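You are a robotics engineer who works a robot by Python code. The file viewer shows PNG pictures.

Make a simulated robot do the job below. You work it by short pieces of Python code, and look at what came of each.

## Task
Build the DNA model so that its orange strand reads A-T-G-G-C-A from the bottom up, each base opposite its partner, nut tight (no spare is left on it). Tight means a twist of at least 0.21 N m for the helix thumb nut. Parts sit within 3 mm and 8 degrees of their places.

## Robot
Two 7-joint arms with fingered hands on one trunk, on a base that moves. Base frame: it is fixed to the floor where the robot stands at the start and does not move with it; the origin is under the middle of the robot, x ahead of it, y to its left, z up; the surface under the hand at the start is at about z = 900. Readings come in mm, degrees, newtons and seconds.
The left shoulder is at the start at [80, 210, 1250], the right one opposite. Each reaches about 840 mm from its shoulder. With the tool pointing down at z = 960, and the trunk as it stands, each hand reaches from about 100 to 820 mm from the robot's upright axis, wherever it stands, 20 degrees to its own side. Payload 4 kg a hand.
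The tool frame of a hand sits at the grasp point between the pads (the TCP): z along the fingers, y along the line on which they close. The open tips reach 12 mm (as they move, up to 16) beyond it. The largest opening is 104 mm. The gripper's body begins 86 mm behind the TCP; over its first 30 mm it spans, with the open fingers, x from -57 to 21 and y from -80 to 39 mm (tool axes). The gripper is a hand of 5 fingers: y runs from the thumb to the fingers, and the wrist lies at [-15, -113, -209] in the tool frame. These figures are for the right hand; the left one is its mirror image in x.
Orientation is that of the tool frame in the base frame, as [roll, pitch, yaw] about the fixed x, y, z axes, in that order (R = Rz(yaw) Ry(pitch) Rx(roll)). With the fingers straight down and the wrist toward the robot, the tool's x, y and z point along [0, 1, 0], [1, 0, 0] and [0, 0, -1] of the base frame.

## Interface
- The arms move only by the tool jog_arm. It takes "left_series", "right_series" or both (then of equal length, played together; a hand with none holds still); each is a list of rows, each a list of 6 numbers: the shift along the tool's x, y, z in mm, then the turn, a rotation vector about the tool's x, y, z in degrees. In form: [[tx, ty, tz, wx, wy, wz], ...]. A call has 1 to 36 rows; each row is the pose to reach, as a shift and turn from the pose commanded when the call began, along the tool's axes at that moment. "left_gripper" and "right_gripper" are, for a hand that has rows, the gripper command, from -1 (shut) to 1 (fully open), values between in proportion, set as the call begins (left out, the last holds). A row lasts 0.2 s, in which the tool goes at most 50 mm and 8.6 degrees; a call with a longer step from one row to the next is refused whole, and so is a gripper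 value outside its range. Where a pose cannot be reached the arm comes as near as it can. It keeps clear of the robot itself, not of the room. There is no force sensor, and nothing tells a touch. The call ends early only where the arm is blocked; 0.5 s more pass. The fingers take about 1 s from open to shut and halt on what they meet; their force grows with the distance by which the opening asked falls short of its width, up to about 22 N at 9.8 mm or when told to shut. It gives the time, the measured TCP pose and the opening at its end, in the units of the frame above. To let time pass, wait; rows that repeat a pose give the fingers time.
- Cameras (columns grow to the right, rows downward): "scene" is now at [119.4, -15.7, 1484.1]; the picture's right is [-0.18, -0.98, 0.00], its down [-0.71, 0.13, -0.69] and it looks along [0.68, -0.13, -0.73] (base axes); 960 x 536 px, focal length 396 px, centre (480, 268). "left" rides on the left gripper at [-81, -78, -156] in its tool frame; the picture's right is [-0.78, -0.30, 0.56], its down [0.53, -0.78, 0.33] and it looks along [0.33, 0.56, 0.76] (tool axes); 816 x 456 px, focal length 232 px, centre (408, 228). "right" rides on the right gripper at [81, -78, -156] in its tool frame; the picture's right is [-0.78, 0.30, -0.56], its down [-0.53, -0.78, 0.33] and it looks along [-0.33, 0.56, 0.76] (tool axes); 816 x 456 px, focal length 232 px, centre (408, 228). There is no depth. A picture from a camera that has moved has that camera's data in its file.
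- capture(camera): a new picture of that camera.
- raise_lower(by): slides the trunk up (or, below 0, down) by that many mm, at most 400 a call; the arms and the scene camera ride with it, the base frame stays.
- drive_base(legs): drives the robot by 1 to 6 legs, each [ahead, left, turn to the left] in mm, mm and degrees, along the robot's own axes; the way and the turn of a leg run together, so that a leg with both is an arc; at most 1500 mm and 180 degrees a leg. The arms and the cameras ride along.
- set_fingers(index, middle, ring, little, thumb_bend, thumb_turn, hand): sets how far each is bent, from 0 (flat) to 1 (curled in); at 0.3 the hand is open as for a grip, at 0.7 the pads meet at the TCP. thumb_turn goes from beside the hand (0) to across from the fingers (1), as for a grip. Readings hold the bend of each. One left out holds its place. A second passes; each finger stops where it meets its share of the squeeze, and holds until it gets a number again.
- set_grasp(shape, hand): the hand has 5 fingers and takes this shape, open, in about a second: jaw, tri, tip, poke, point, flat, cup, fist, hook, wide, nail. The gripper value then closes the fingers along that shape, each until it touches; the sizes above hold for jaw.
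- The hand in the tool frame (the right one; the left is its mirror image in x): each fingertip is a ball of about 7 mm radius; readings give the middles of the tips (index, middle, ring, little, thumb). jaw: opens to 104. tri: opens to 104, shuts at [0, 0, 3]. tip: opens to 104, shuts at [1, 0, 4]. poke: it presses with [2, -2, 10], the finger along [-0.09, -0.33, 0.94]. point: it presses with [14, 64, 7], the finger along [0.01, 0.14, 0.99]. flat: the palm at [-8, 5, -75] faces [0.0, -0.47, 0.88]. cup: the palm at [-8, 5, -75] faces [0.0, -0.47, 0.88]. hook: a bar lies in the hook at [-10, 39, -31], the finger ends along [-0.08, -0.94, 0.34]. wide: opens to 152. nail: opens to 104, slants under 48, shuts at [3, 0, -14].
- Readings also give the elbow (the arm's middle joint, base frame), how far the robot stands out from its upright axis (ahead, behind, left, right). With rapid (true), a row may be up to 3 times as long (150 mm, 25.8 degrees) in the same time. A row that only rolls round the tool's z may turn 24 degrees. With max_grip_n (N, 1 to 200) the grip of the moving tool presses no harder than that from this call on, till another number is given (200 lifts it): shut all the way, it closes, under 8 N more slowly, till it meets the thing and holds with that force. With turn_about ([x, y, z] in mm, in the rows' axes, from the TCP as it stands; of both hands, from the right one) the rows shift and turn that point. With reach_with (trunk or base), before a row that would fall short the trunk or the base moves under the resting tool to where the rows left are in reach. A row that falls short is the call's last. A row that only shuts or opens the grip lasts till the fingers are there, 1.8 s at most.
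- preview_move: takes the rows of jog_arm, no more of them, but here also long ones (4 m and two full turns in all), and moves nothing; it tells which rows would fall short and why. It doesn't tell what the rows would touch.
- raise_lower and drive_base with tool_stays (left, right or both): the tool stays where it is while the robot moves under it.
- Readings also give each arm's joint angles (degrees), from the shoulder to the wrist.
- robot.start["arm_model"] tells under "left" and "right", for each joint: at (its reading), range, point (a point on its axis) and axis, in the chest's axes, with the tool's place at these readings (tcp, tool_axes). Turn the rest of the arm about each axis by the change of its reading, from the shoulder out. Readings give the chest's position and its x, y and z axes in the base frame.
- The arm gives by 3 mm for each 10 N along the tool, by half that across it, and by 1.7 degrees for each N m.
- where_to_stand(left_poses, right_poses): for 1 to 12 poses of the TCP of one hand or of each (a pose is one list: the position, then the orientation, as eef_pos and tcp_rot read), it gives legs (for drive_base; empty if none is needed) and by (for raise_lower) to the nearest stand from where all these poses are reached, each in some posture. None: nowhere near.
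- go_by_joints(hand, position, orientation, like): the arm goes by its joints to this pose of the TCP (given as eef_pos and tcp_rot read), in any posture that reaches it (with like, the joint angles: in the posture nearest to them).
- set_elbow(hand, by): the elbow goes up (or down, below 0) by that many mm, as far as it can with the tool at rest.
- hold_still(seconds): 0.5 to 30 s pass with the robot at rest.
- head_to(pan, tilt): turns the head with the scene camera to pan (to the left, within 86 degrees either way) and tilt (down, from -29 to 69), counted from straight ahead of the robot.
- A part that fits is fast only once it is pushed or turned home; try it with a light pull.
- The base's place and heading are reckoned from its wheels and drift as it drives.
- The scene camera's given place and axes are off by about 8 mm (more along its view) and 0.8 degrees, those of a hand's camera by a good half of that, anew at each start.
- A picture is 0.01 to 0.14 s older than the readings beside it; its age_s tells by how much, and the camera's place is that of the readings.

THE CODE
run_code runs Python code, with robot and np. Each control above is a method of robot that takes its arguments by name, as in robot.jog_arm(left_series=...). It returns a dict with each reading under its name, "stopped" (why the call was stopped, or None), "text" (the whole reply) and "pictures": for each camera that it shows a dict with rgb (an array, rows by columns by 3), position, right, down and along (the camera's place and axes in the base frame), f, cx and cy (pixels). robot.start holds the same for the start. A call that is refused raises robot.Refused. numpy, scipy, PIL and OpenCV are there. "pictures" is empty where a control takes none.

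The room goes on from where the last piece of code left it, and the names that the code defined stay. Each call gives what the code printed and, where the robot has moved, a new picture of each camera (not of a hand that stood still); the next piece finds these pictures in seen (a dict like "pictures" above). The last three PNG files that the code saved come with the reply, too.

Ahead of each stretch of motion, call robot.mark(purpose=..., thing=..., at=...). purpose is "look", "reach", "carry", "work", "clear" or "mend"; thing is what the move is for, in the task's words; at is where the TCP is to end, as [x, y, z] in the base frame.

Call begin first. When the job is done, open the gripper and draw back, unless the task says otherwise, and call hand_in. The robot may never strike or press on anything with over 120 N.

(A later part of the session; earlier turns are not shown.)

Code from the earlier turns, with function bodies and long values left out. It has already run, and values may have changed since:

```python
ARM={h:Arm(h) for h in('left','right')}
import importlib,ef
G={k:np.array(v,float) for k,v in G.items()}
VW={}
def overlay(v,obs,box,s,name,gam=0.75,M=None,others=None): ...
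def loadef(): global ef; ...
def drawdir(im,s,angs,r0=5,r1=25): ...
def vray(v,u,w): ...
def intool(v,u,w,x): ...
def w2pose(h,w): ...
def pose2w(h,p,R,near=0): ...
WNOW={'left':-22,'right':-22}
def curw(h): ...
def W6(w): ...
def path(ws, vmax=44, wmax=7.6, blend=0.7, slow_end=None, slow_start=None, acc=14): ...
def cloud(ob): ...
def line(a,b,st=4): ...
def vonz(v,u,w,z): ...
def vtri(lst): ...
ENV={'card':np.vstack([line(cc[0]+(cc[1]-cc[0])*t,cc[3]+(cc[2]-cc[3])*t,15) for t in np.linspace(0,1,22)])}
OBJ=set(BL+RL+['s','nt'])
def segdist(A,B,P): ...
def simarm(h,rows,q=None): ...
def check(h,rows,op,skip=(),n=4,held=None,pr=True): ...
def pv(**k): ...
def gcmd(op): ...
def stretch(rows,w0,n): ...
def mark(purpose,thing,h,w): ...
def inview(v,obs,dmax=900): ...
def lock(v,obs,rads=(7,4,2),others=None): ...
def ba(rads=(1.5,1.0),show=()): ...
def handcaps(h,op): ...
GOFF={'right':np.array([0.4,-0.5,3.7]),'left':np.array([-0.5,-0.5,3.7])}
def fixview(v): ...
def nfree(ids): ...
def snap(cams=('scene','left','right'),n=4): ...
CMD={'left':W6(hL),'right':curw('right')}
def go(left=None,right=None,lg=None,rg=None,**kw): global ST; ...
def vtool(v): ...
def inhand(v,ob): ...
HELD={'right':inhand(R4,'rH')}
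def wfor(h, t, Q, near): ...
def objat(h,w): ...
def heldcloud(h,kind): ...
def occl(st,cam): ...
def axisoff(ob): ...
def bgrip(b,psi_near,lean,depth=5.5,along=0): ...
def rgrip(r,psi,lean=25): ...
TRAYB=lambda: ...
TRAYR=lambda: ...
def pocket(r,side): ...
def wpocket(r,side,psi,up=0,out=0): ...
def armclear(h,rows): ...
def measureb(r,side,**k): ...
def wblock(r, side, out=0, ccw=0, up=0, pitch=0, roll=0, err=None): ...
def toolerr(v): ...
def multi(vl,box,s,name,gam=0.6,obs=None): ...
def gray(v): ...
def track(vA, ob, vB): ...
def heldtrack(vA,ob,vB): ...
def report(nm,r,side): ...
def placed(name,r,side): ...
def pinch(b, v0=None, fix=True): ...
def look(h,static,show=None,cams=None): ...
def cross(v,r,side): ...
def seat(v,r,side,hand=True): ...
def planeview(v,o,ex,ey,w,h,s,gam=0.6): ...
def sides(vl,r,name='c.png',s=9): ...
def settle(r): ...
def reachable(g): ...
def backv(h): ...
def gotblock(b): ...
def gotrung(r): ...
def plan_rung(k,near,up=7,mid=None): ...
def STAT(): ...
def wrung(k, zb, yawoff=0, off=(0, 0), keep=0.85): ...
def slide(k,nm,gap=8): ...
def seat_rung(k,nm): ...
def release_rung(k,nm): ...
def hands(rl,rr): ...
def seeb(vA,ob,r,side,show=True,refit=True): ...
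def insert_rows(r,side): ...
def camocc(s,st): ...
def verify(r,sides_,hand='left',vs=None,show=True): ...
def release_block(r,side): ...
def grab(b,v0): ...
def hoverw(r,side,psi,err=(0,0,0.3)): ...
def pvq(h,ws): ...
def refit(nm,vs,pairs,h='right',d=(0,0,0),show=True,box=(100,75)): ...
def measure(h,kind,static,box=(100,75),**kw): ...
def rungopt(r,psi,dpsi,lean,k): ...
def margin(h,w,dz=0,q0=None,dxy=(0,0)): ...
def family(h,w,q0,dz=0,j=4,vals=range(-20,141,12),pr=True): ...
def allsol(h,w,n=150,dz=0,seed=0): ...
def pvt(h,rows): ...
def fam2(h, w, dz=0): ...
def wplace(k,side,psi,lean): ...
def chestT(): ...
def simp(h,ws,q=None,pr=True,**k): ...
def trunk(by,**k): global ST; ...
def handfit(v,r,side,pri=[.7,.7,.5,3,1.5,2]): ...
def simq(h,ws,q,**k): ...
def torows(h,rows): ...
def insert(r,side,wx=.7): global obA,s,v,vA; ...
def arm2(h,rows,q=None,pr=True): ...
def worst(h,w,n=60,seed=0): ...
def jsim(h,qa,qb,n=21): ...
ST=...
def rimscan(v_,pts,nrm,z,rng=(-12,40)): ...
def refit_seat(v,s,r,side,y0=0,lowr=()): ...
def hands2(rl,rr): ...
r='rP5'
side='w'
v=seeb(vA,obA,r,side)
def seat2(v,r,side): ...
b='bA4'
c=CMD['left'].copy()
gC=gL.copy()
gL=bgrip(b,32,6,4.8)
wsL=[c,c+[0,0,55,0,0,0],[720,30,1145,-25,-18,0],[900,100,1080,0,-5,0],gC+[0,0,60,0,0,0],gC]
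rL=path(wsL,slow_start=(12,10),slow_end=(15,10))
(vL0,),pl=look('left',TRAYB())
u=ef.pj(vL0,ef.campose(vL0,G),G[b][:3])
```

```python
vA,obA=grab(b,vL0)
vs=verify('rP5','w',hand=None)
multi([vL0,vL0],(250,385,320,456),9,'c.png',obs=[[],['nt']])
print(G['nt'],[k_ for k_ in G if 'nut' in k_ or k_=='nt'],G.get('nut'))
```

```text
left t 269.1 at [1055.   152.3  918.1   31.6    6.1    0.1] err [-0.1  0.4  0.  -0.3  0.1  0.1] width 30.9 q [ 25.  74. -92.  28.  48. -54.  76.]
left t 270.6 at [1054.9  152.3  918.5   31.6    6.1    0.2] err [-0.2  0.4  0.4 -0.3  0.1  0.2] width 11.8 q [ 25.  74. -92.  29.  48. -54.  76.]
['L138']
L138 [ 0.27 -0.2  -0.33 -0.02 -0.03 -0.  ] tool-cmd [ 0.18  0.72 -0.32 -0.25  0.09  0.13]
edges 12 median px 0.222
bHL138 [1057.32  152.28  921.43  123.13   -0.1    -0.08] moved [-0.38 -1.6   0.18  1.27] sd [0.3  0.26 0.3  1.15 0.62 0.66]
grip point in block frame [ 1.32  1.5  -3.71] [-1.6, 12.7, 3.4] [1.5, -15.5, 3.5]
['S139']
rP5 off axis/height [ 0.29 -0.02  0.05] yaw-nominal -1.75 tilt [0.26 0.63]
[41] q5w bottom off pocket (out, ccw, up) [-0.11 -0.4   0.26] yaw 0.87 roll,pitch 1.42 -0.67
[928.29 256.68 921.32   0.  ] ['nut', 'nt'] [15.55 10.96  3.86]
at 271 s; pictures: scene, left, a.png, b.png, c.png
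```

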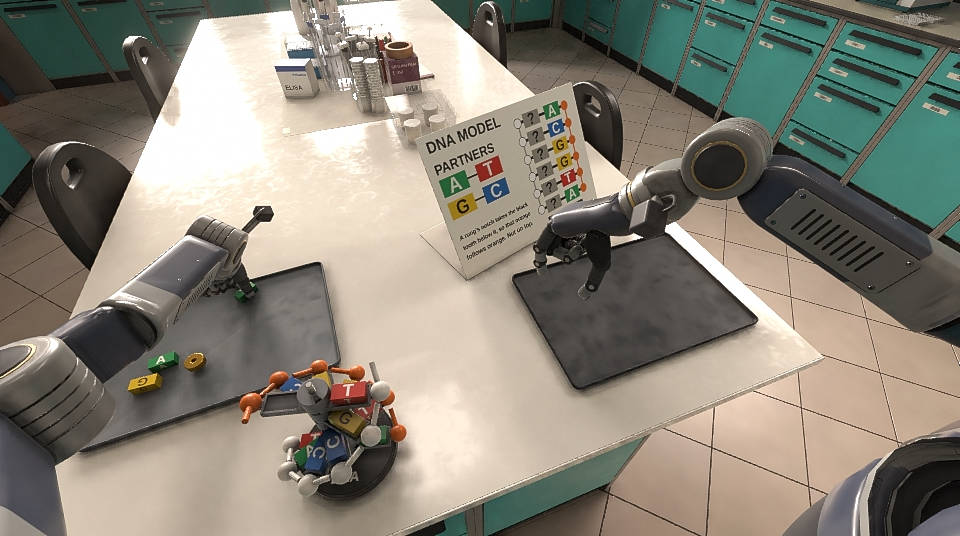

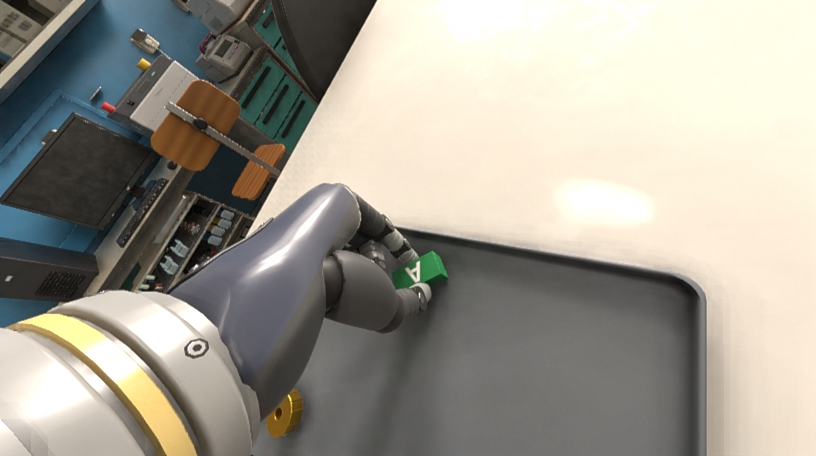

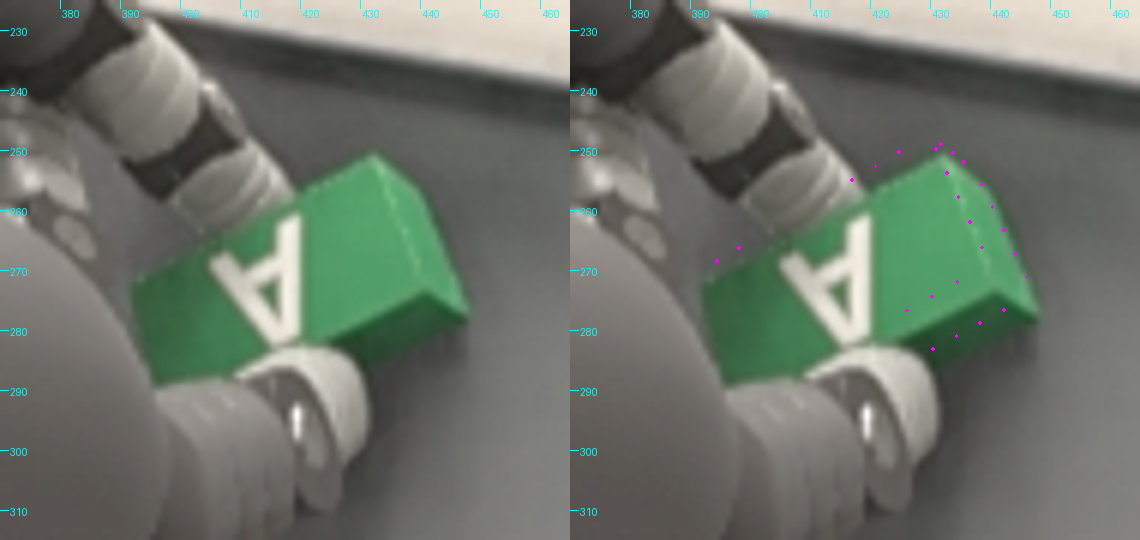

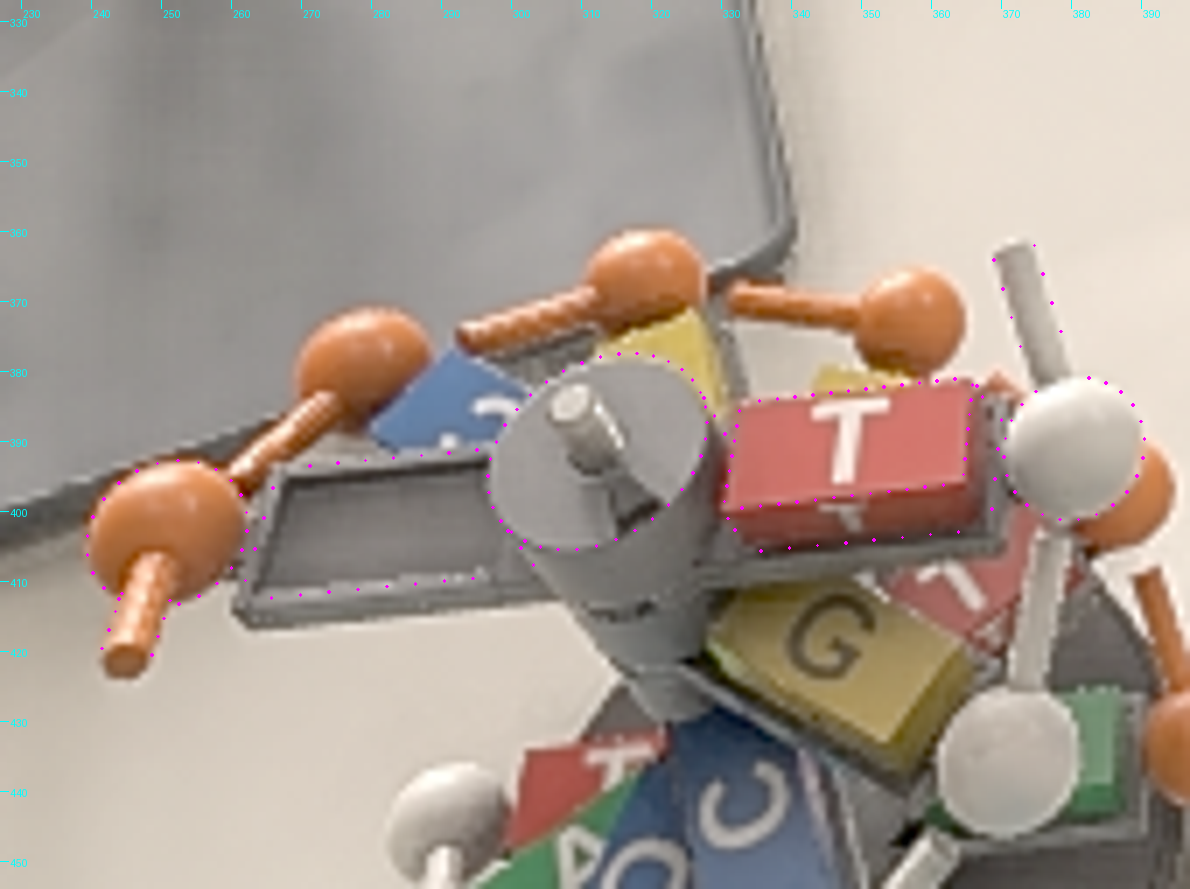

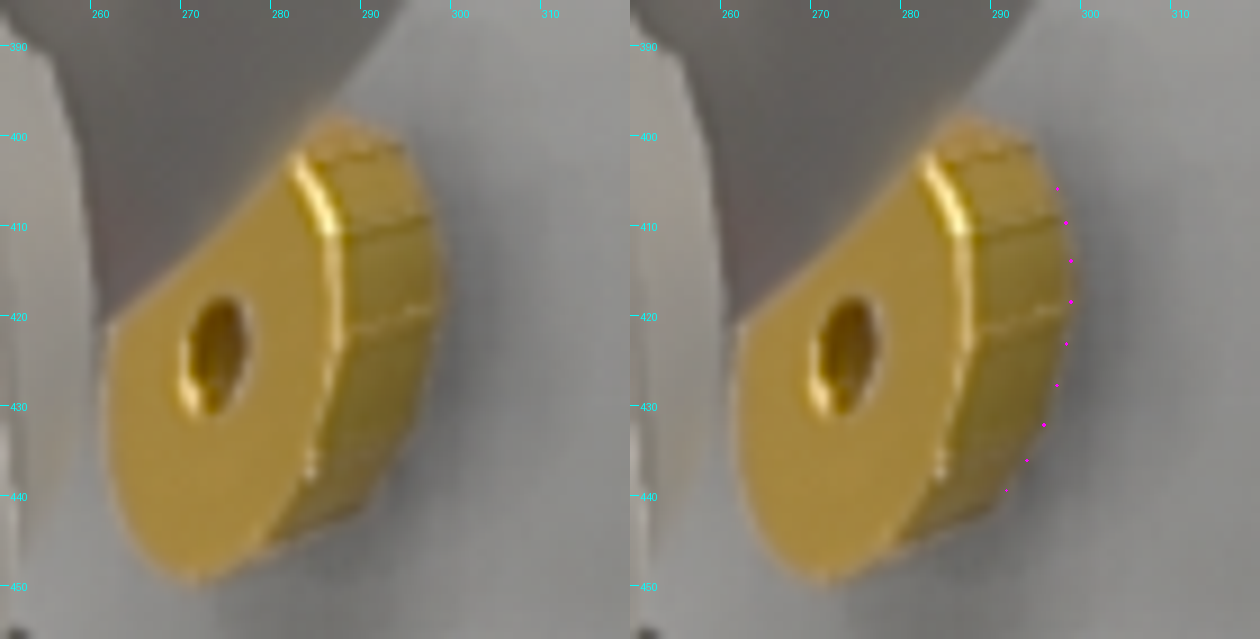

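```python
print(GOFF)
G[obA]=np.r_[G[b][:3],G[b][3],0,0]
ef.fit(G,[(vA,obA)],{obA:[2,2,.3,3,1,1]},rads=(5,3,2,1.2),others=[obA])
print(G[obA],G[obA][:4]-G[b])
multi([vA,vA],(370,225,465,315),7,'a.png',obs=[[],[obA]])
p,R=vtool(vA);t,Q=ef.pose6(G[obA]);print(Q.T@(p+R@GOFF['left']-t))
print({k_:ST[k_] for k_ in ST if k_.startswith('left')})
```

```text
{'right': array([ 0.4, -0.5,  3.7]), 'left': array([-0.5, -0.5,  3.7])}
edges 26 median px 0.104
[1055.07  151.06  921.2   120.41   -0.97   -0.27] [-2.63 -2.82 -0.05 -1.45]
[ 1.21 -1.01 -3.46]
{'left_eef_pos': [1054.9, 153.3, 922.1], 'left_tcp_rot': [-179.8, 6.1, 121.6], 'left_width': 11.8, 'left_shape': 'tip', 'left_bend': [0.64, 0.97, 0.99, 1.0, 0.64, 1.0], 'left_fingertips': [[-1.6, 12.7, 3.4], [9.3, -3.9, -53.5], [25.1, -6.4, -60.8], [35.7, -8.2, -67.1], [1.5, -15.5, 3.5]], 'left_joint angles': [24.9, 73.5, -91.5, 28.6, 48.2, -54.4, 76.1], 'left_elbow': [685.6, 275.5, 1204.7], "left joints allow a turn about the tool's z of": [40.0, -20.0]}
at 271 s; pictures: a.png
```

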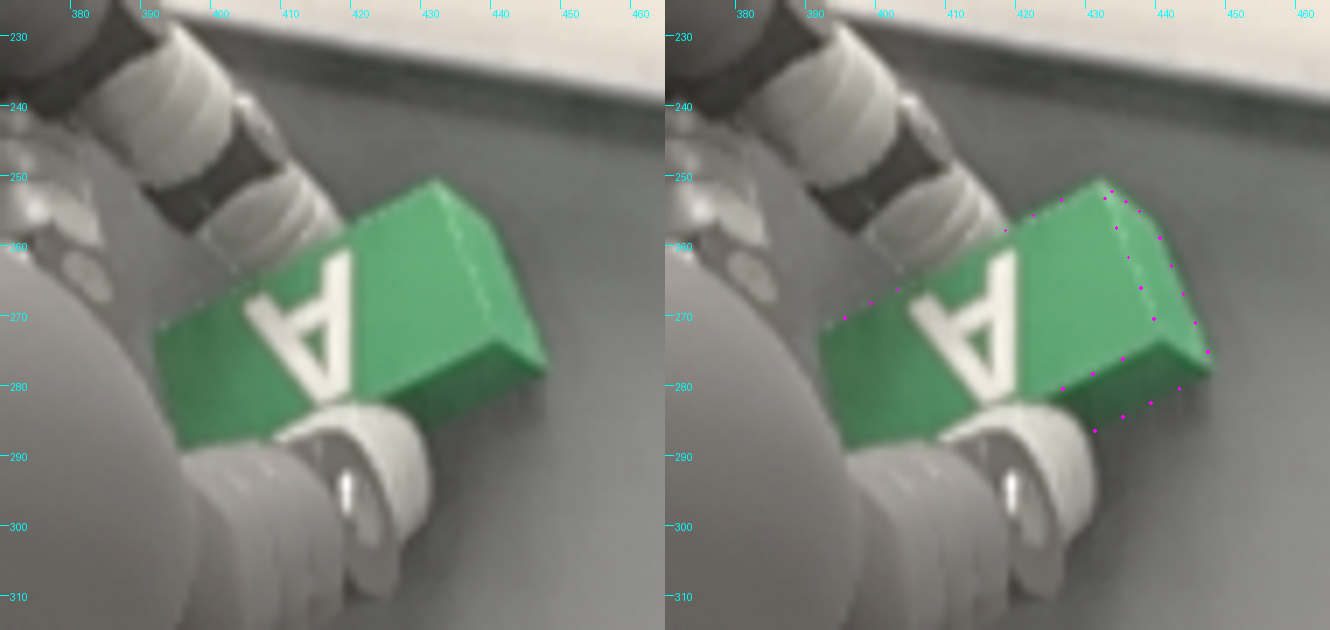

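```python
vv=VW if isinstance(VW,dict) else {x['id']:x for x in VW}
for key in G:
    if key.startswith('bHL') and key[2:] in vv:
        x=vv[key[2:]];p,R=vtool(x);t,Q=ef.pose6(G[key])
        if 'st' in x:print(key,round(t[2]),x['st']['left_width'],x['st']['left_fingertips'][0],x['st']['left_fingertips'][4],(Q.T@(p+R@GOFF['left']-t)).round(1))
```

```text
bHL14 961 18.5 [0.5, 15.6, 2.7] [0.1, -13.2, 2.2] [ 3.8  1.9 -4.5]
bHL15 955 18.5 [0.5, 15.6, 2.7] [-1.2, -14.4, 2.1] [ 3.8  2.1 -4.2]
bHL18 920 19.0 [-1.2, 13.9, 3.4] [0.0, -17.1, 2.9] [-1.  -1.3 -6.3]
bHL28 921 15.9 [-1.2, 12.5, 4.3] [0.0, -18.0, 2.5] [ 0.6 -2.8 -5. ]
bHL41 922 16.0 [-0.7, 13.0, 3.7] [0.2, -16.6, 1.4] [-1.  -0.9 -3.8]
bHL50 922 15.0 [-1.7, 12.3, 4.2] [0.4, -15.9, 2.8] [ 0.8 -0.7 -5.1]
bHL62 922 16.9 [-1.1, 13.2, 3.9] [0.9, -16.6, 3.2] [-0.5 -2.3 -4.7]
bHL63 1012 15.4 [-1.1, 13.2, 3.9] [-2.0, -16.1, 3.2] [ 0.4 -1.  -3.2]
bHL72 922 14.6 [-0.2, 13.0, 4.2] [0.3, -16.2, 2.7] [ 0.1 -0.9 -4. ]
bHL78 1041 14.4 [0.5, 13.3, 3.8] [-1.4, -15.1, 2.2] [ 0.5 -0.  -4.4]
bHL84 922 18.7 [-0.3, 14.5, 3.0] [-0.3, -15.8, 1.8] [-2.2 -0.2 -6.1]
bHL85 1042 17.8 [-0.3, 14.5, 3.0] [-0.9, -15.5, 2.1] [-2.3 -0.1 -6.1]
bHL98 922 14.2 [0.0, 15.1, 3.8] [-0.4, -15.4, 2.7] [ 0.5  0.3 -4.5]
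bHL104 1069 14.1 [-0.3, 14.1, 3.2] [-0.4, -15.4, 2.7] [ 0.6  0.2 -4.2]
bHL111 922 14.7 [-1.6, 13.9, 4.2] [1.4, -15.4, 2.2] [-0.6 -0.1 -4. ]
bHL112 1066 14.8 [-0.5, 15.0, 3.8] [0.8, -14.8, 2.7] [-0.4  1.  -3.8]
bHL124 922 17.4 [-0.7, 14.0, 4.4] [0.2, -15.5, 2.4] [-3.2 -0.7 -6. ]
bHL131 1094 17.8 [-0.7, 14.5, 3.9] [-0.7, -15.0, 2.6] [-2.7  0.3 -6.5]
bHL138 921 11.8 [-1.6, 12.7, 3.4] [1.5, -15.5, 3.5] [ 1.2 -1.  -3.5]
at 271 s; pictures: none, as the robot has not moved
```

```python
HELD['left']=inhand(vA,obA);r='rP5';side='o'
wP=hoverw(r,side,-25,err=(0,-0.3,-0.3));ln=wP[4]
c=CMD['left'].copy()
wsL=[c,c+[-5,0,60,0,0,0],[850,150,1120,-5,ln,0],wP+[12,3,45,0,0,0],wP]
rL=path(wsL,slow_start=(12,8),slow_end=(15,10));check('left',rL,20,held=heldcloud('left','b'),n=7);print(pvt('left',rL),arm2('left',rL,pr=False))
simq('left',wsL,np.array(ST['left_joint angles']));hands(rL,[CMD['right']])
for x,w in zip(simarm('left',rL),rL):print(w.round(),x[0].round())
```

```text
hover [ 664.97  113.72 1091.15  -25.34   10.13   -0.04]
left 17 rows; near: [('held-rP5', (3.9, '', 16)), ('rP5', (9.7, 'thumb', 16)), ('held-trayL', (9.7, '', 0)), ('held-rP4', (11.1, '', 16)), ('table', (12.9, 'itip', 0)), ('trayL', (14.1, 'itip', 0)), ('held-s', (17.9, '', 16))] ; ik err 0.1 0.0 q [ 80.  84. -85. 136.  64. -68.  59.]
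({'every row is in reach': ''}, 17) [ 90.92 170.52]
  n 15 err 0.1 marg 11.0 min|q6| 55 max step 15 end [ 80.  85. -86. 136.  64. -68.  59.] [ 541.  505. 1261.]
hand to hand [412 412 413 411 406 384 369 360 354 349 333 313 299 290 287 287 286]
[1055.  152.  924.   32.    6.    0.] [ 24.  74. -91.  28.  49. -55.  76.]
[1054.  152.  933.   32.    6.    0.] [ 25.  75. -91.  29.  49. -56.  76.]
[1052.  152.  950.   32.    6.    0.] [ 27.  76. -91.  33.  49. -58.  76.]
[1039.  152.  977.   30.    6.    0.] [ 32.  79. -91.  43.  49. -62.  77.]
[1010.  151. 1006.   24.    7.    0.] [ 40.  81. -91.  58.  49. -65.  77.]
[ 976.  151. 1031.   18.    8.    0.] [ 47.  83. -90.  71.  51. -67.  74.]
[ 941.  151. 1055.   12.    8.    0.] [ 54.  84. -89.  82.  53. -67.  71.]
[ 907.  151. 1080.    5.    9.   -0.] [ 60.  86. -87.  91.  57. -68.  67.]
[ 871.  149. 1101.   -1.   10.   -0.] [ 65.  88. -84.  99.  62. -68.  62.]
[ 831.  145. 1117.   -7.   10.   -0.] [ 69.  89. -82. 106.  66. -69.  59.]
[ 791.  139. 1125.  -12.   10.   -0.] [ 73.  89. -80. 114.  70. -69.  57.]
[ 749.  131. 1129.  -17.   10.   -0.] [ 76.  90. -78. 121.  72. -70.  56.]
[ 709.  123. 1131.  -22.   10.   -0.] [ 78.  90. -77. 128.  74. -70.  56.]
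[ 679.  117. 1123.  -25.   10.   -0.] [ 79.  89. -77. 133.  74. -70.  57.]
[ 669.  115. 1108.  -25.   10.   -0.] [ 80.  87. -81. 135.  69. -69.  58.]
[ 667.  114. 1098.  -25.   10.   -0.] [ 80.  85. -84. 136.  67. -68.  59.]
[ 665.  114. 1091.  -25.   10.   -0.] [ 80.  84. -85. 136.  64. -68.  59.]
at 271 s; pictures: scene
```

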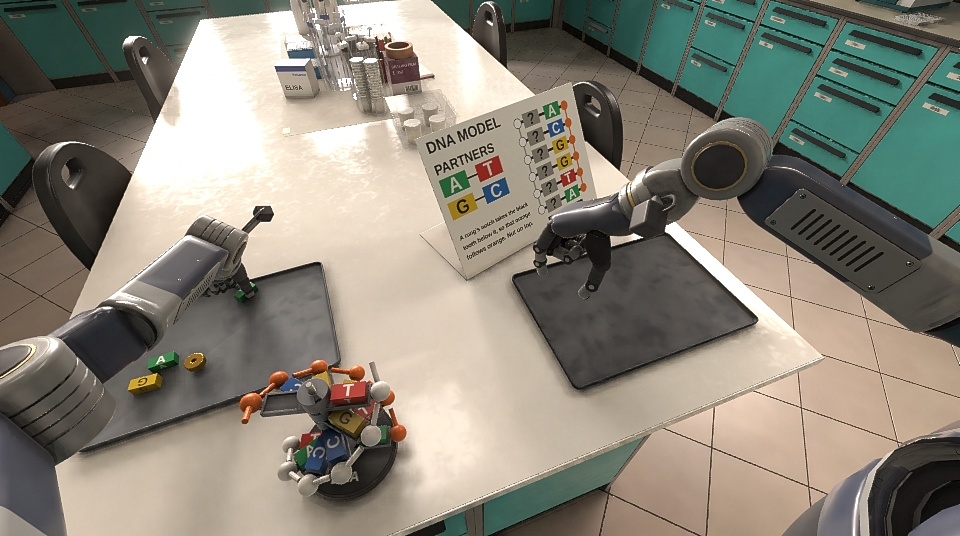

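```python
mark('carry','base A','left',wP);go(left=rL[:3])
if ST['left_width']>10:
    v,=snap(('left',));old=HELD['left'];new=heldtrack(vA,obA,v);print(new[0]-old[0])
    if np.linalg.norm(new[0]-old[0])<2:
        go(left=rL[3:]);v=seeb(vA,obA,r,side); s=cross(v,r,side)
```

```text
left t 271.7 at [1050.4  153.4  950.3   31.6    6.1    0.1] err [-1.7  1.5  0.3 -0.2  0.1  0.1] width 11.9 q [ 28.  77. -94.  35.  51. -58.  77.]
['L140']
letter shift px [ 0.16 -0.12] turn 0.32 scale -0.005 match 0.998 -> tool [-0.08  0.11  0.18]
[-0.08  0.11  0.18]
left t 275.4 at [ 664.6  113.4 1092.2  -25.3   10.1   -0. ] err [-0.4 -0.3  1.1  0.  -0.   0. ] width 12.2 q [ 81.  87. -86. 136.  65. -66.  60.]
['L141']
letter shift px [ 0.56 -0.76] turn -0.98 scale -0.013 match 0.973 -> tool [-0.33  0.66  0.74]
n [-0.73  0.53  0.86  0.06 -0.12  0.1 ] tool-cmd [-0.84  0.42  1.93  0.06 -0.23 -0.14] rung [0.08 0.02] -1.82
bH bottom off pocket (out, ccw, up) [ 0.19  0.35 11.05] yaw 0.12 roll,pitch 0.14 4.77
['S142']
edges 48 median px 0.229
[23, 25] [0.26 0.09 0.46 0.5  0.56 0.61]
bX bottom off pocket (out, ccw, up) [-0.04  0.94 11.39] yaw 1.46 roll,pitch -1.33 4.67
at 275 s; pictures: scene, left, a.png, b.png
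```

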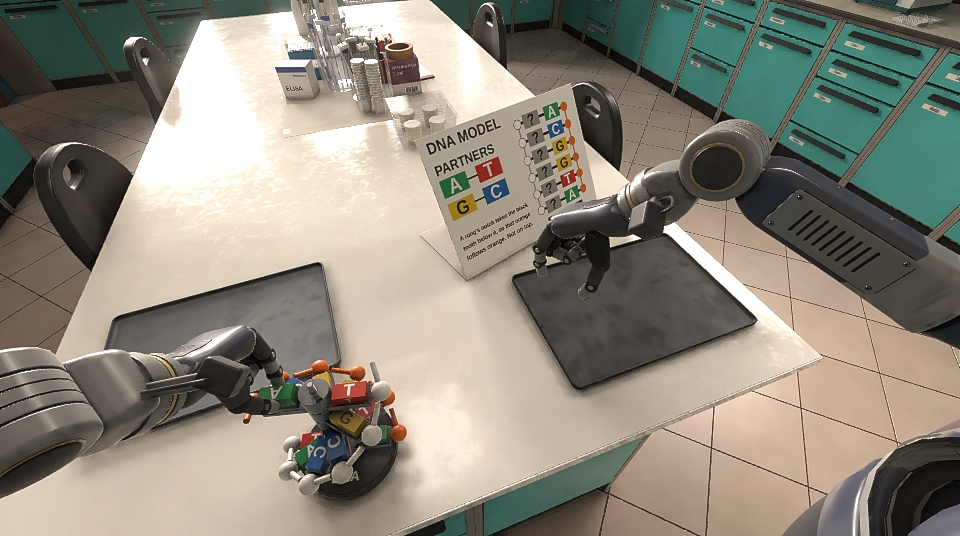

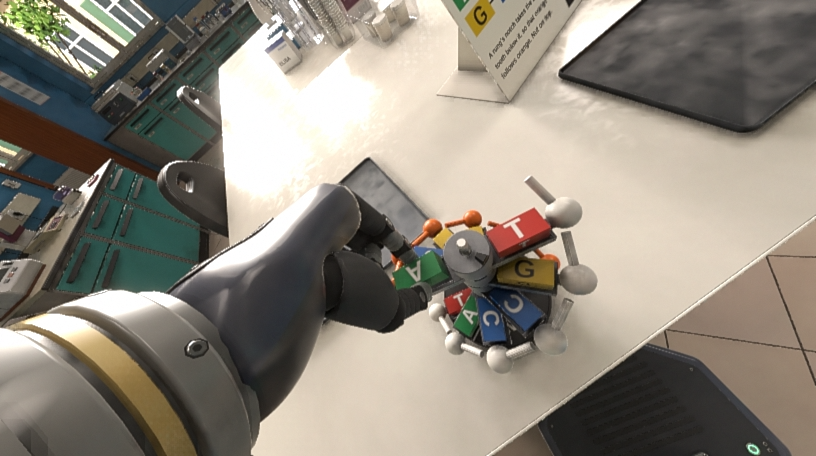

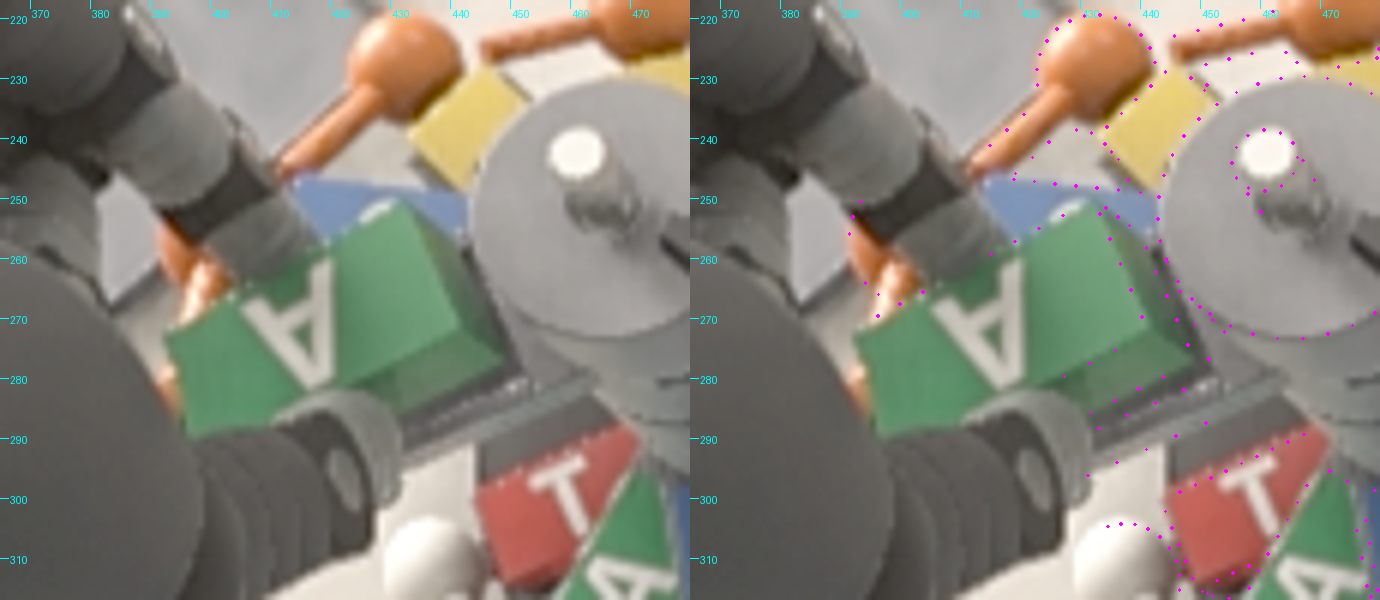

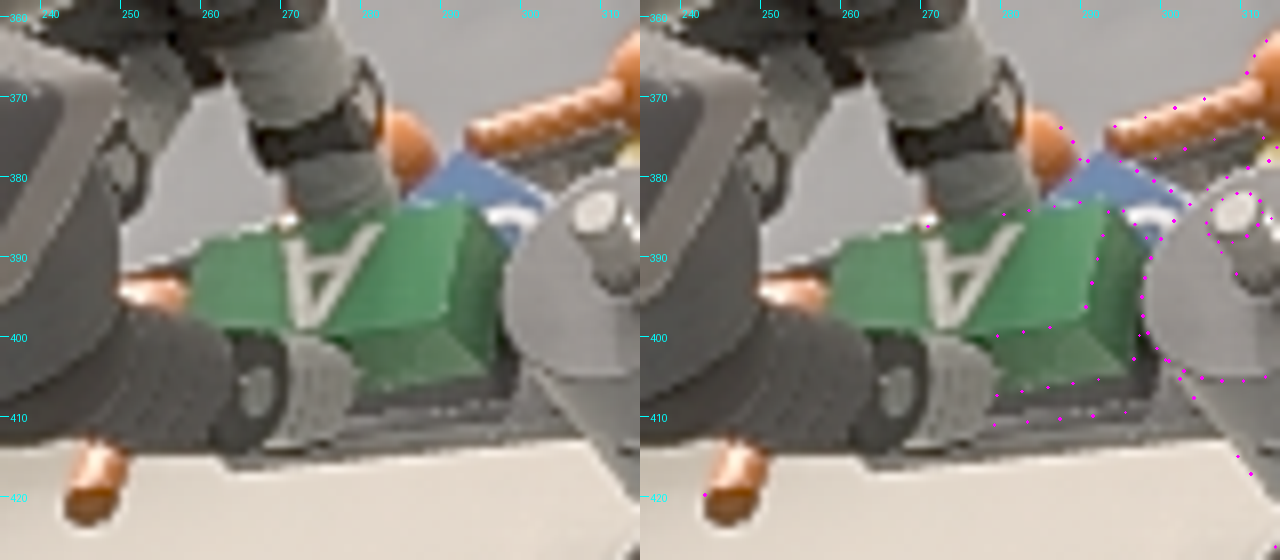

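```python
insert(r,side,.7)
```

```text
[[  0.   -1.3  -3.7  -1.    0.3  -1. ]
 [  0.2  -1.  -11.9  -1.1  -4.7  -1. ]]
preview: ok
left t 277.0 at [ 666.5  112.3 1081.5  -26.5    5.3   -1.2] err [ 1.4 -0.4  2.2 -0.  -0.1 -0.2] width 12.3 q [ 77.  87. -90. 138.  57. -68.  63.]
['L143']
letter shift px [-0.03  0.04] turn 0.18 scale -0.003 match 0.998 -> tool [ 0.02 -0.03 -0.04]
n [-0.62  0.79 -0.39 -0.17  0.05  0.16] tool-cmd [ 0.47  0.43  1.85  0.07 -0.06 -0.31] rung [0.08 0.02] -1.82
bH bottom off pocket (out, ccw, up) [ 0.88 -1.17 -0.84] yaw 0.01 roll,pitch 0.17 0.17
['S144']
rung moved [ 0.19 -0.22  0.88 -0.41 -0.02  0.94] n [-0.63  0.61  0.45 -0.15  0.01  0.05]
block bottom in rung frame (out,ccw,up) [ 1.03 -1.   -0.55] tilt [-0.32  1.02  0.  ]
at 277 s; pictures: scene, left, a.png, b.png
```

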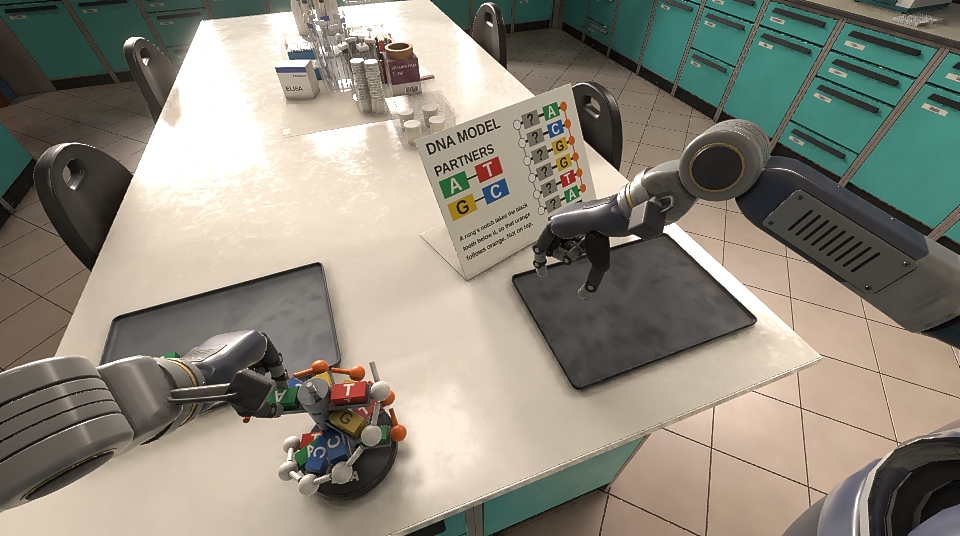

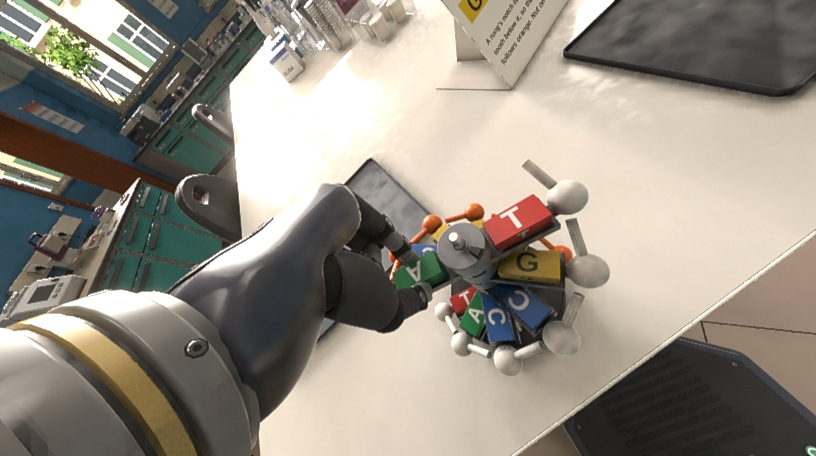

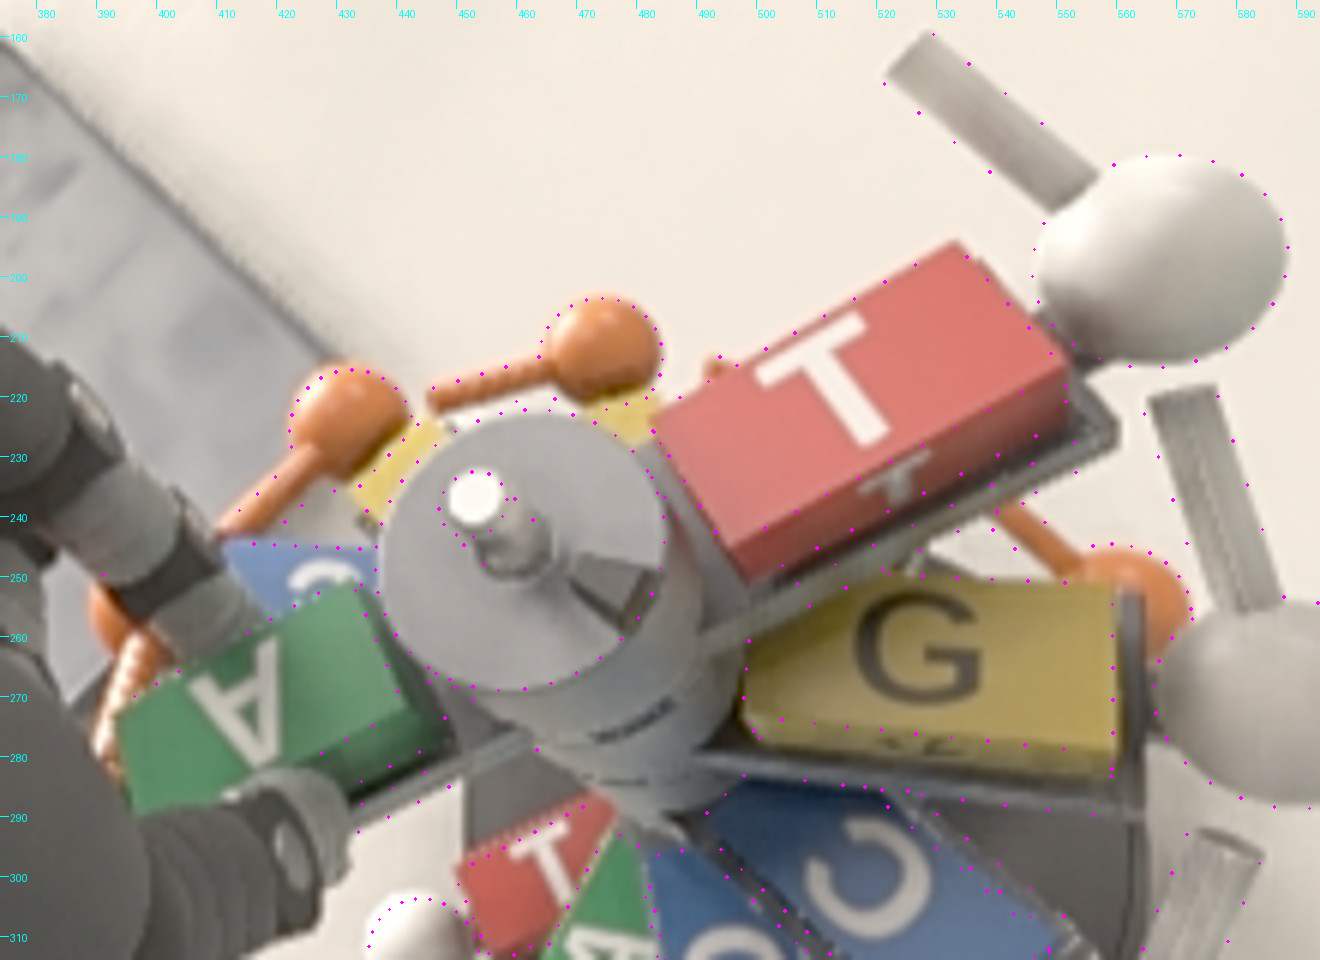

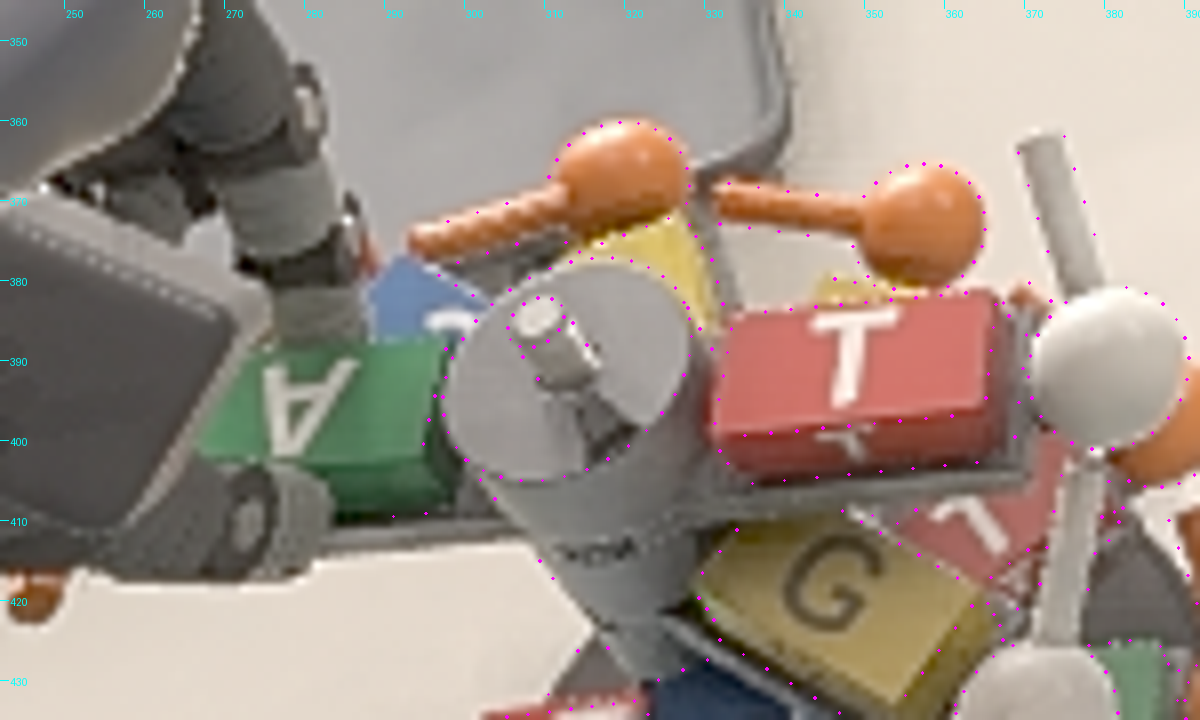

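```python
G[r][3]=G['rX'][3];release_block(r,side)
def bp(v,u,z):
    p,R=ef.campose(v,G)
    from scipy.optimize import least_squares
    return least_squares(lambda x:ef.pj(v,(p,R),np.r_[x,z])-u,G['nt'][:2]).x
for u_ in [(284,403),(288,411),(288,422),(285,436)]:
    x=bp(vL0,np.array(u_,float),920.5)-G['nt'][:2];print(np.hypot(*x).round(1),np.degrees(np.arctan2(x[1],x[0])).round(1))
print(G['stand'],G['bA2'],G['bG1'])
A=ARM['left'];print([a for a in dir(A) if not a.startswith('_')])
```

```text
left t 278.5 at [ 666.9  112.4 1081.   -26.6    5.4   -1.4] err [ 1.7 -0.3  1.7 -0.1 -0.  -0.4] width 27.8 q [ 77.  87. -90. 138.  57. -68.  63.]
15.7 -11.7
16.0 -41.1
15.3 -67.4
15.5 -100.3
[ 17.85  69.   -13.57   3.94 177.24] [960.91 305.56 921.39  83.65] [929.56 334.47 921.38  75.9 ]
['R', 'ax', 'fk', 'ik', 'p', 'pt', 'q0', 'rng']
at 278 s; pictures: scene, left
```

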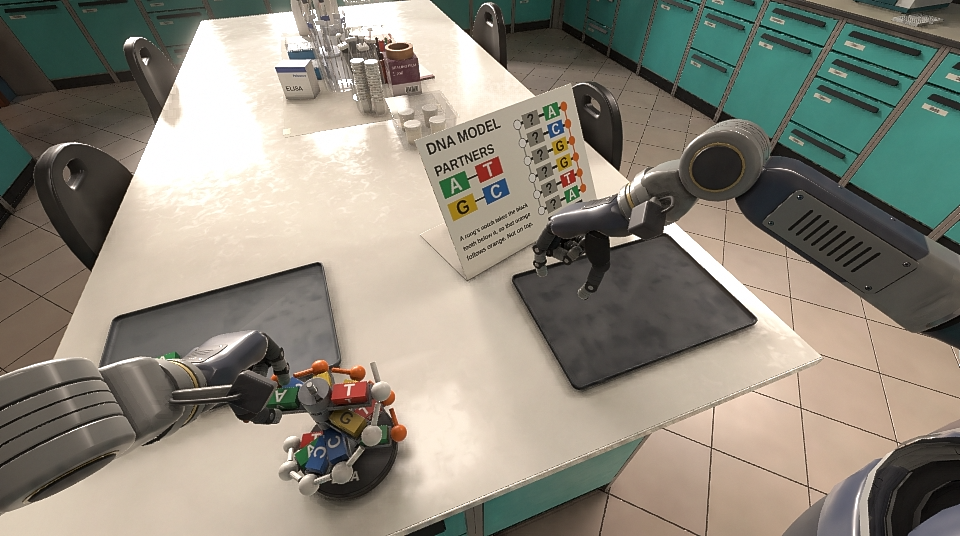

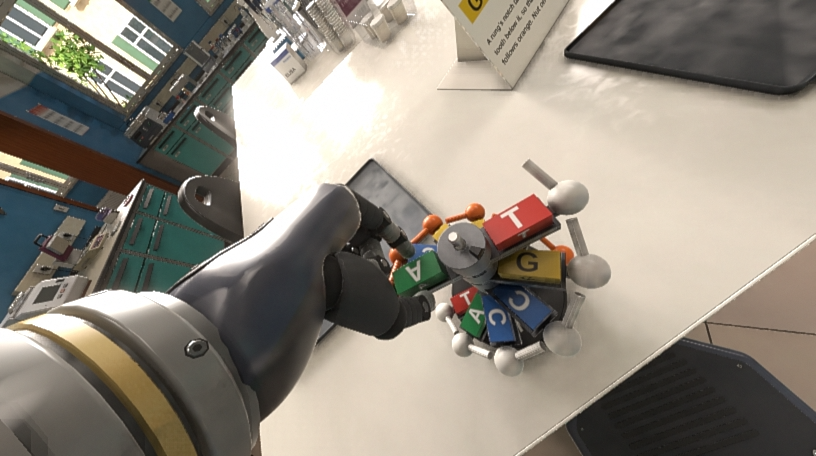

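```python
def sweep(h,q0,psi0,dz=0,back=0,side_=0,z=1112,lean=0,pitch=0,pr=False):
    c_,Rch=chestT();c_=c_+[0,0,dz]+Rch@[-back,side_,0];A=ARM[h];res={}
    for sg in(1,-1):
        q=np.array(q0,float)
        for i in range(0,220,6):
            ps=psi0+sg*i;p,R=w2pose(h,np.r_[G['s'][:2],z,ps,lean,pitch])
            q,e,er,pt=A.ik(Rch.T@(p-c_),Rch.T@R,q,it=80 if i==0 else 25,marg=4)
            if e>.5 or er>.3 or q[3]>140 or abs(q[5])<15:break
            res[ps]=(q.copy(),Rch@pt[3]+c_,Rch@pt[5]+c_)
    if pr:
        for ps in sorted(res)[::2]:print(ps,res[ps][0].round(),res[ps][1].round(),res[ps][2].round())
    return (min(res),max(res)) if res else None
qL=np.array(ST['left_joint angles']);qR=np.array([30,95,-85,100,80,-85,70.])
for dz in(0,80,160):
    print(dz,[(back,sweep('left',qL,-40,dz,back),sweep('right',qR,20,dz,back)) for back in(0,80,160)])
```

```text
0 [(0, (-256, 62), (-106, 176)), (80, (-232, 92), (-100, 140)), (160, (-178, 110), (-82, 104))]
80 [(0, (-256, 56), (-118, 206)), (80, (-238, 74), (-112, 140)), (160, (-208, 116), (-82, 98))]
160 [(0, (-70, 56), (-118, 206)), (80, (-238, 80), (-106, 134)), (160, (-208, 104), (-76, 92))]
at 278 s; pictures: none, as the robot has not moved
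```

```python
sweep('left',qL,-40,pr=True);print();sweep('right',qR,20,pr=True)
c=CMD['left'].copy();S2=G['s'][:2]
for a in (10,25,40,55):print('left to',a,pvq('left',[c+[0,0,50,0,0,0],np.r_[S2,1125,-25,0,0],np.r_[S2,1115,a,0,0]]))
for a in (-100,-120,-140,-160,-180):print('left to',a,pvq('left',[c+[0,0,50,0,0,0],np.r_[S2,1125,-25,0,0],np.r_[S2,1115,a,0,0]]))
```

```text
-256 [  20.  112. -105.   94.  121. -111. -165.] [ 676.  249. 1409.] [ 657.  -38. 1325.]
-244 [  22.  110. -104.   91.  125. -111. -157.] [ 679.  258. 1401.] [ 680.  -33. 1325.]
-232 [  24.  107. -102.   88.  127. -111. -148.] [ 683.  270. 1387.] [ 702.  -24. 1325.]
-220 [  27.  104.  -98.   87.  129. -111. -137.] [ 687.  286. 1368.] [ 721.  -10. 1325.]
-208 [  31.   99.  -93.   86.  128. -111. -126.] [ 689.  304. 1342.] [ 737.    8. 1325.]
-196 [  34.   93.  -87.   86.  126. -111. -114.] [ 688.  323. 1309.] [ 749.   29. 1325.]
-184 [  37.   87.  -80.   88.  123. -111. -102.] [ 682.  338. 1273.] [ 756.   52. 1325.]
-172 [  41.   84.  -77.   90.  122. -108.  -92.] [ 674.  356. 1258.] [ 758.   75. 1325.]
-160 [  45.   83.  -77.   93.  122. -102.  -84.] [ 664.  376. 1254.] [ 756.   99. 1325.]
-148 [ 50.  83. -77.  96. 121. -96. -75.] [ 652.  397. 1251.] [ 748.  122. 1325.]
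-136 [ 54.  82. -77. 100. 119. -90. -65.] [ 639.  416. 1249.] [ 737.  142. 1325.]
-124 [ 59.  82. -77. 105. 116. -83. -55.] [ 624.  434. 1249.] [ 721.  160. 1325.]
-112 [ 63.  83. -78. 110. 113. -77. -44.] [ 610.  451. 1251.] [ 701.  174. 1325.]
-100 [ 67.  84. -78. 115. 108. -71. -31.] [ 596.  464. 1257.] [ 679.  183. 1325.]
-88 [ 70.  85. -79. 120. 102. -66. -17.] [ 586.  475. 1266.] [ 656.  188. 1325.]
-76 [ 71.  88. -80. 125.  94. -62.  -0.] [ 579.  480. 1278.] [ 632.  188. 1325.]
-64 [ 71.  90. -81. 129.  85. -62.  19.] [ 580.  480. 1290.] [ 609.  183. 1325.]
-52 [ 69.  92. -81. 133.  75. -65.  39.] [ 589.  473. 1301.] [ 587.  173. 1325.]
-40 [ 65.  94. -81. 136.  68. -72.  58.] [ 606.  457. 1311.] [ 568.  160. 1325.]
-28 [ 58.  96. -82. 137.  65. -80.  76.] [ 628.  432. 1325.] [ 552.  142. 1325.]
-16 [ 51.  99. -83. 136.  64. -90.  92.] [ 650.  401. 1336.] [ 540.  121. 1325.]
-4 [ 43. 100. -84. 134.  66. -99. 107.] [ 667.  367. 1343.] [ 533.   98. 1325.]
8 [  37.  100.  -85.  131.   69. -107.  120.] [ 680.  335. 1346.] [ 530.   75. 1325.]
20 [  31.  103.  -88.  127.   75. -111.  133.] [ 685.  308. 1358.] [ 533.   51. 1325.]
32 [  27.  107.  -91.  122.   83. -111.  145.] [ 682.  287. 1382.] [ 540.   28. 1325.]
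44 [  24.  110.  -95.  117.   91. -111.  155.] [ 680.  270. 1397.] [ 552.    8. 1325.]
56 [  22.  112.  -98.  112.   98. -111.  164.] [ 677.  258. 1407.] [ 568.  -10. 1325.]

-106 [ -45.  110. -136.   45.  125. -111.  159.] [ 501.  -52. 1411.] [ 661.  188. 1325.]
-94 [ -41.  109. -124.   52.  111. -111.  154.] [ 512.  -73. 1402.] [ 637.  189. 1325.]
-82 [ -37.  108. -115.   60.   99. -111.  148.] [ 520.  -93. 1392.] [ 614.  185. 1325.]
-70 [ -33.  105. -107.   67.   89. -111.  142.] [ 528. -113. 1378.] [ 591.  176. 1325.]
-58 [ -29.  102. -100.   74.   79. -111.  134.] [ 534. -134. 1360.] [ 572.  163. 1325.]
-46 [ -25.   98.  -93.   81.   68. -111.  124.] [ 539. -155. 1336.] [ 555.  145. 1325.]
-34 [ -21.   98.  -92.   87.   65. -106.  115.] [ 538. -175. 1335.] [ 542.  125. 1325.]
-22 [-16.  98. -92.  92.  63. -99. 106.] [ 535. -197. 1338.] [ 534.  103. 1325.]
-10 [-12.  99. -91.  97.  62. -92.  96.] [ 530. -221. 1339.] [ 531.   79. 1325.]
2 [ -7.  98. -90. 100.  61. -84.  85.] [ 523. -245. 1336.] [ 532.   56. 1325.]
14 [ -3.  97. -89. 101.  62. -76.  72.] [ 516. -267. 1331.] [ 539.   33. 1325.]
26 [  1.  96. -88. 101.  66. -69.  58.] [ 507. -286. 1324.] [ 550.   12. 1325.]
38 [  4.  94. -87. 100.  72. -63.  41.] [ 501. -300. 1315.] [ 565.   -7. 1325.]
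50 [  6.  92. -86.  97.  80. -59.  22.] [ 496. -309. 1305.] [ 584.  -22. 1325.]
62 [  7.  90. -84.  93.  89. -59.   3.] [ 496. -310. 1292.] [ 605.  -32. 1325.]
74 [  6.  88. -81.  88.  97. -63. -15.] [ 498. -305. 1279.] [ 628.  -38. 1325.]
86 [  3.  86. -79.  82. 103. -68. -32.] [ 504. -294. 1269.] [ 652.  -39. 1325.]
98 [  0.  85. -77.  76. 108. -75. -47.] [ 511. -279. 1263.] [ 675.  -35. 1325.]
110 [ -4.  85. -76.  69. 112. -83. -60.] [ 519. -260. 1263.] [ 698.  -26. 1325.]
122 [ -8.  86. -75.  61. 115. -90. -72.] [ 527. -238. 1265.] [ 717.  -13. 1325.]
134 [-13.  86. -75.  54. 116. -98. -84.] [ 534. -214. 1270.] [ 734.    4. 1325.]
146 [ -18.   88.  -76.   47.  116. -105.  -96.] [ 539. -188. 1276.] [ 747.   24. 1325.]
158 [ -23.   90.  -81.   40.  118. -111. -109.] [ 542. -163. 1291.] [ 755.   47. 1325.]
170 [ -29.   99. -108.   34.  139. -111. -126.] [ 537. -132. 1346.] [ 758.   70. 1325.]
left to 10 ok
left to 25 ok
left to 40 ok
left to 55 ok
left to -100 ok
left to -120 ok
left to -140 ok
left to -160 ok
left to -180 ok
at 278 s; pictures: scene
```

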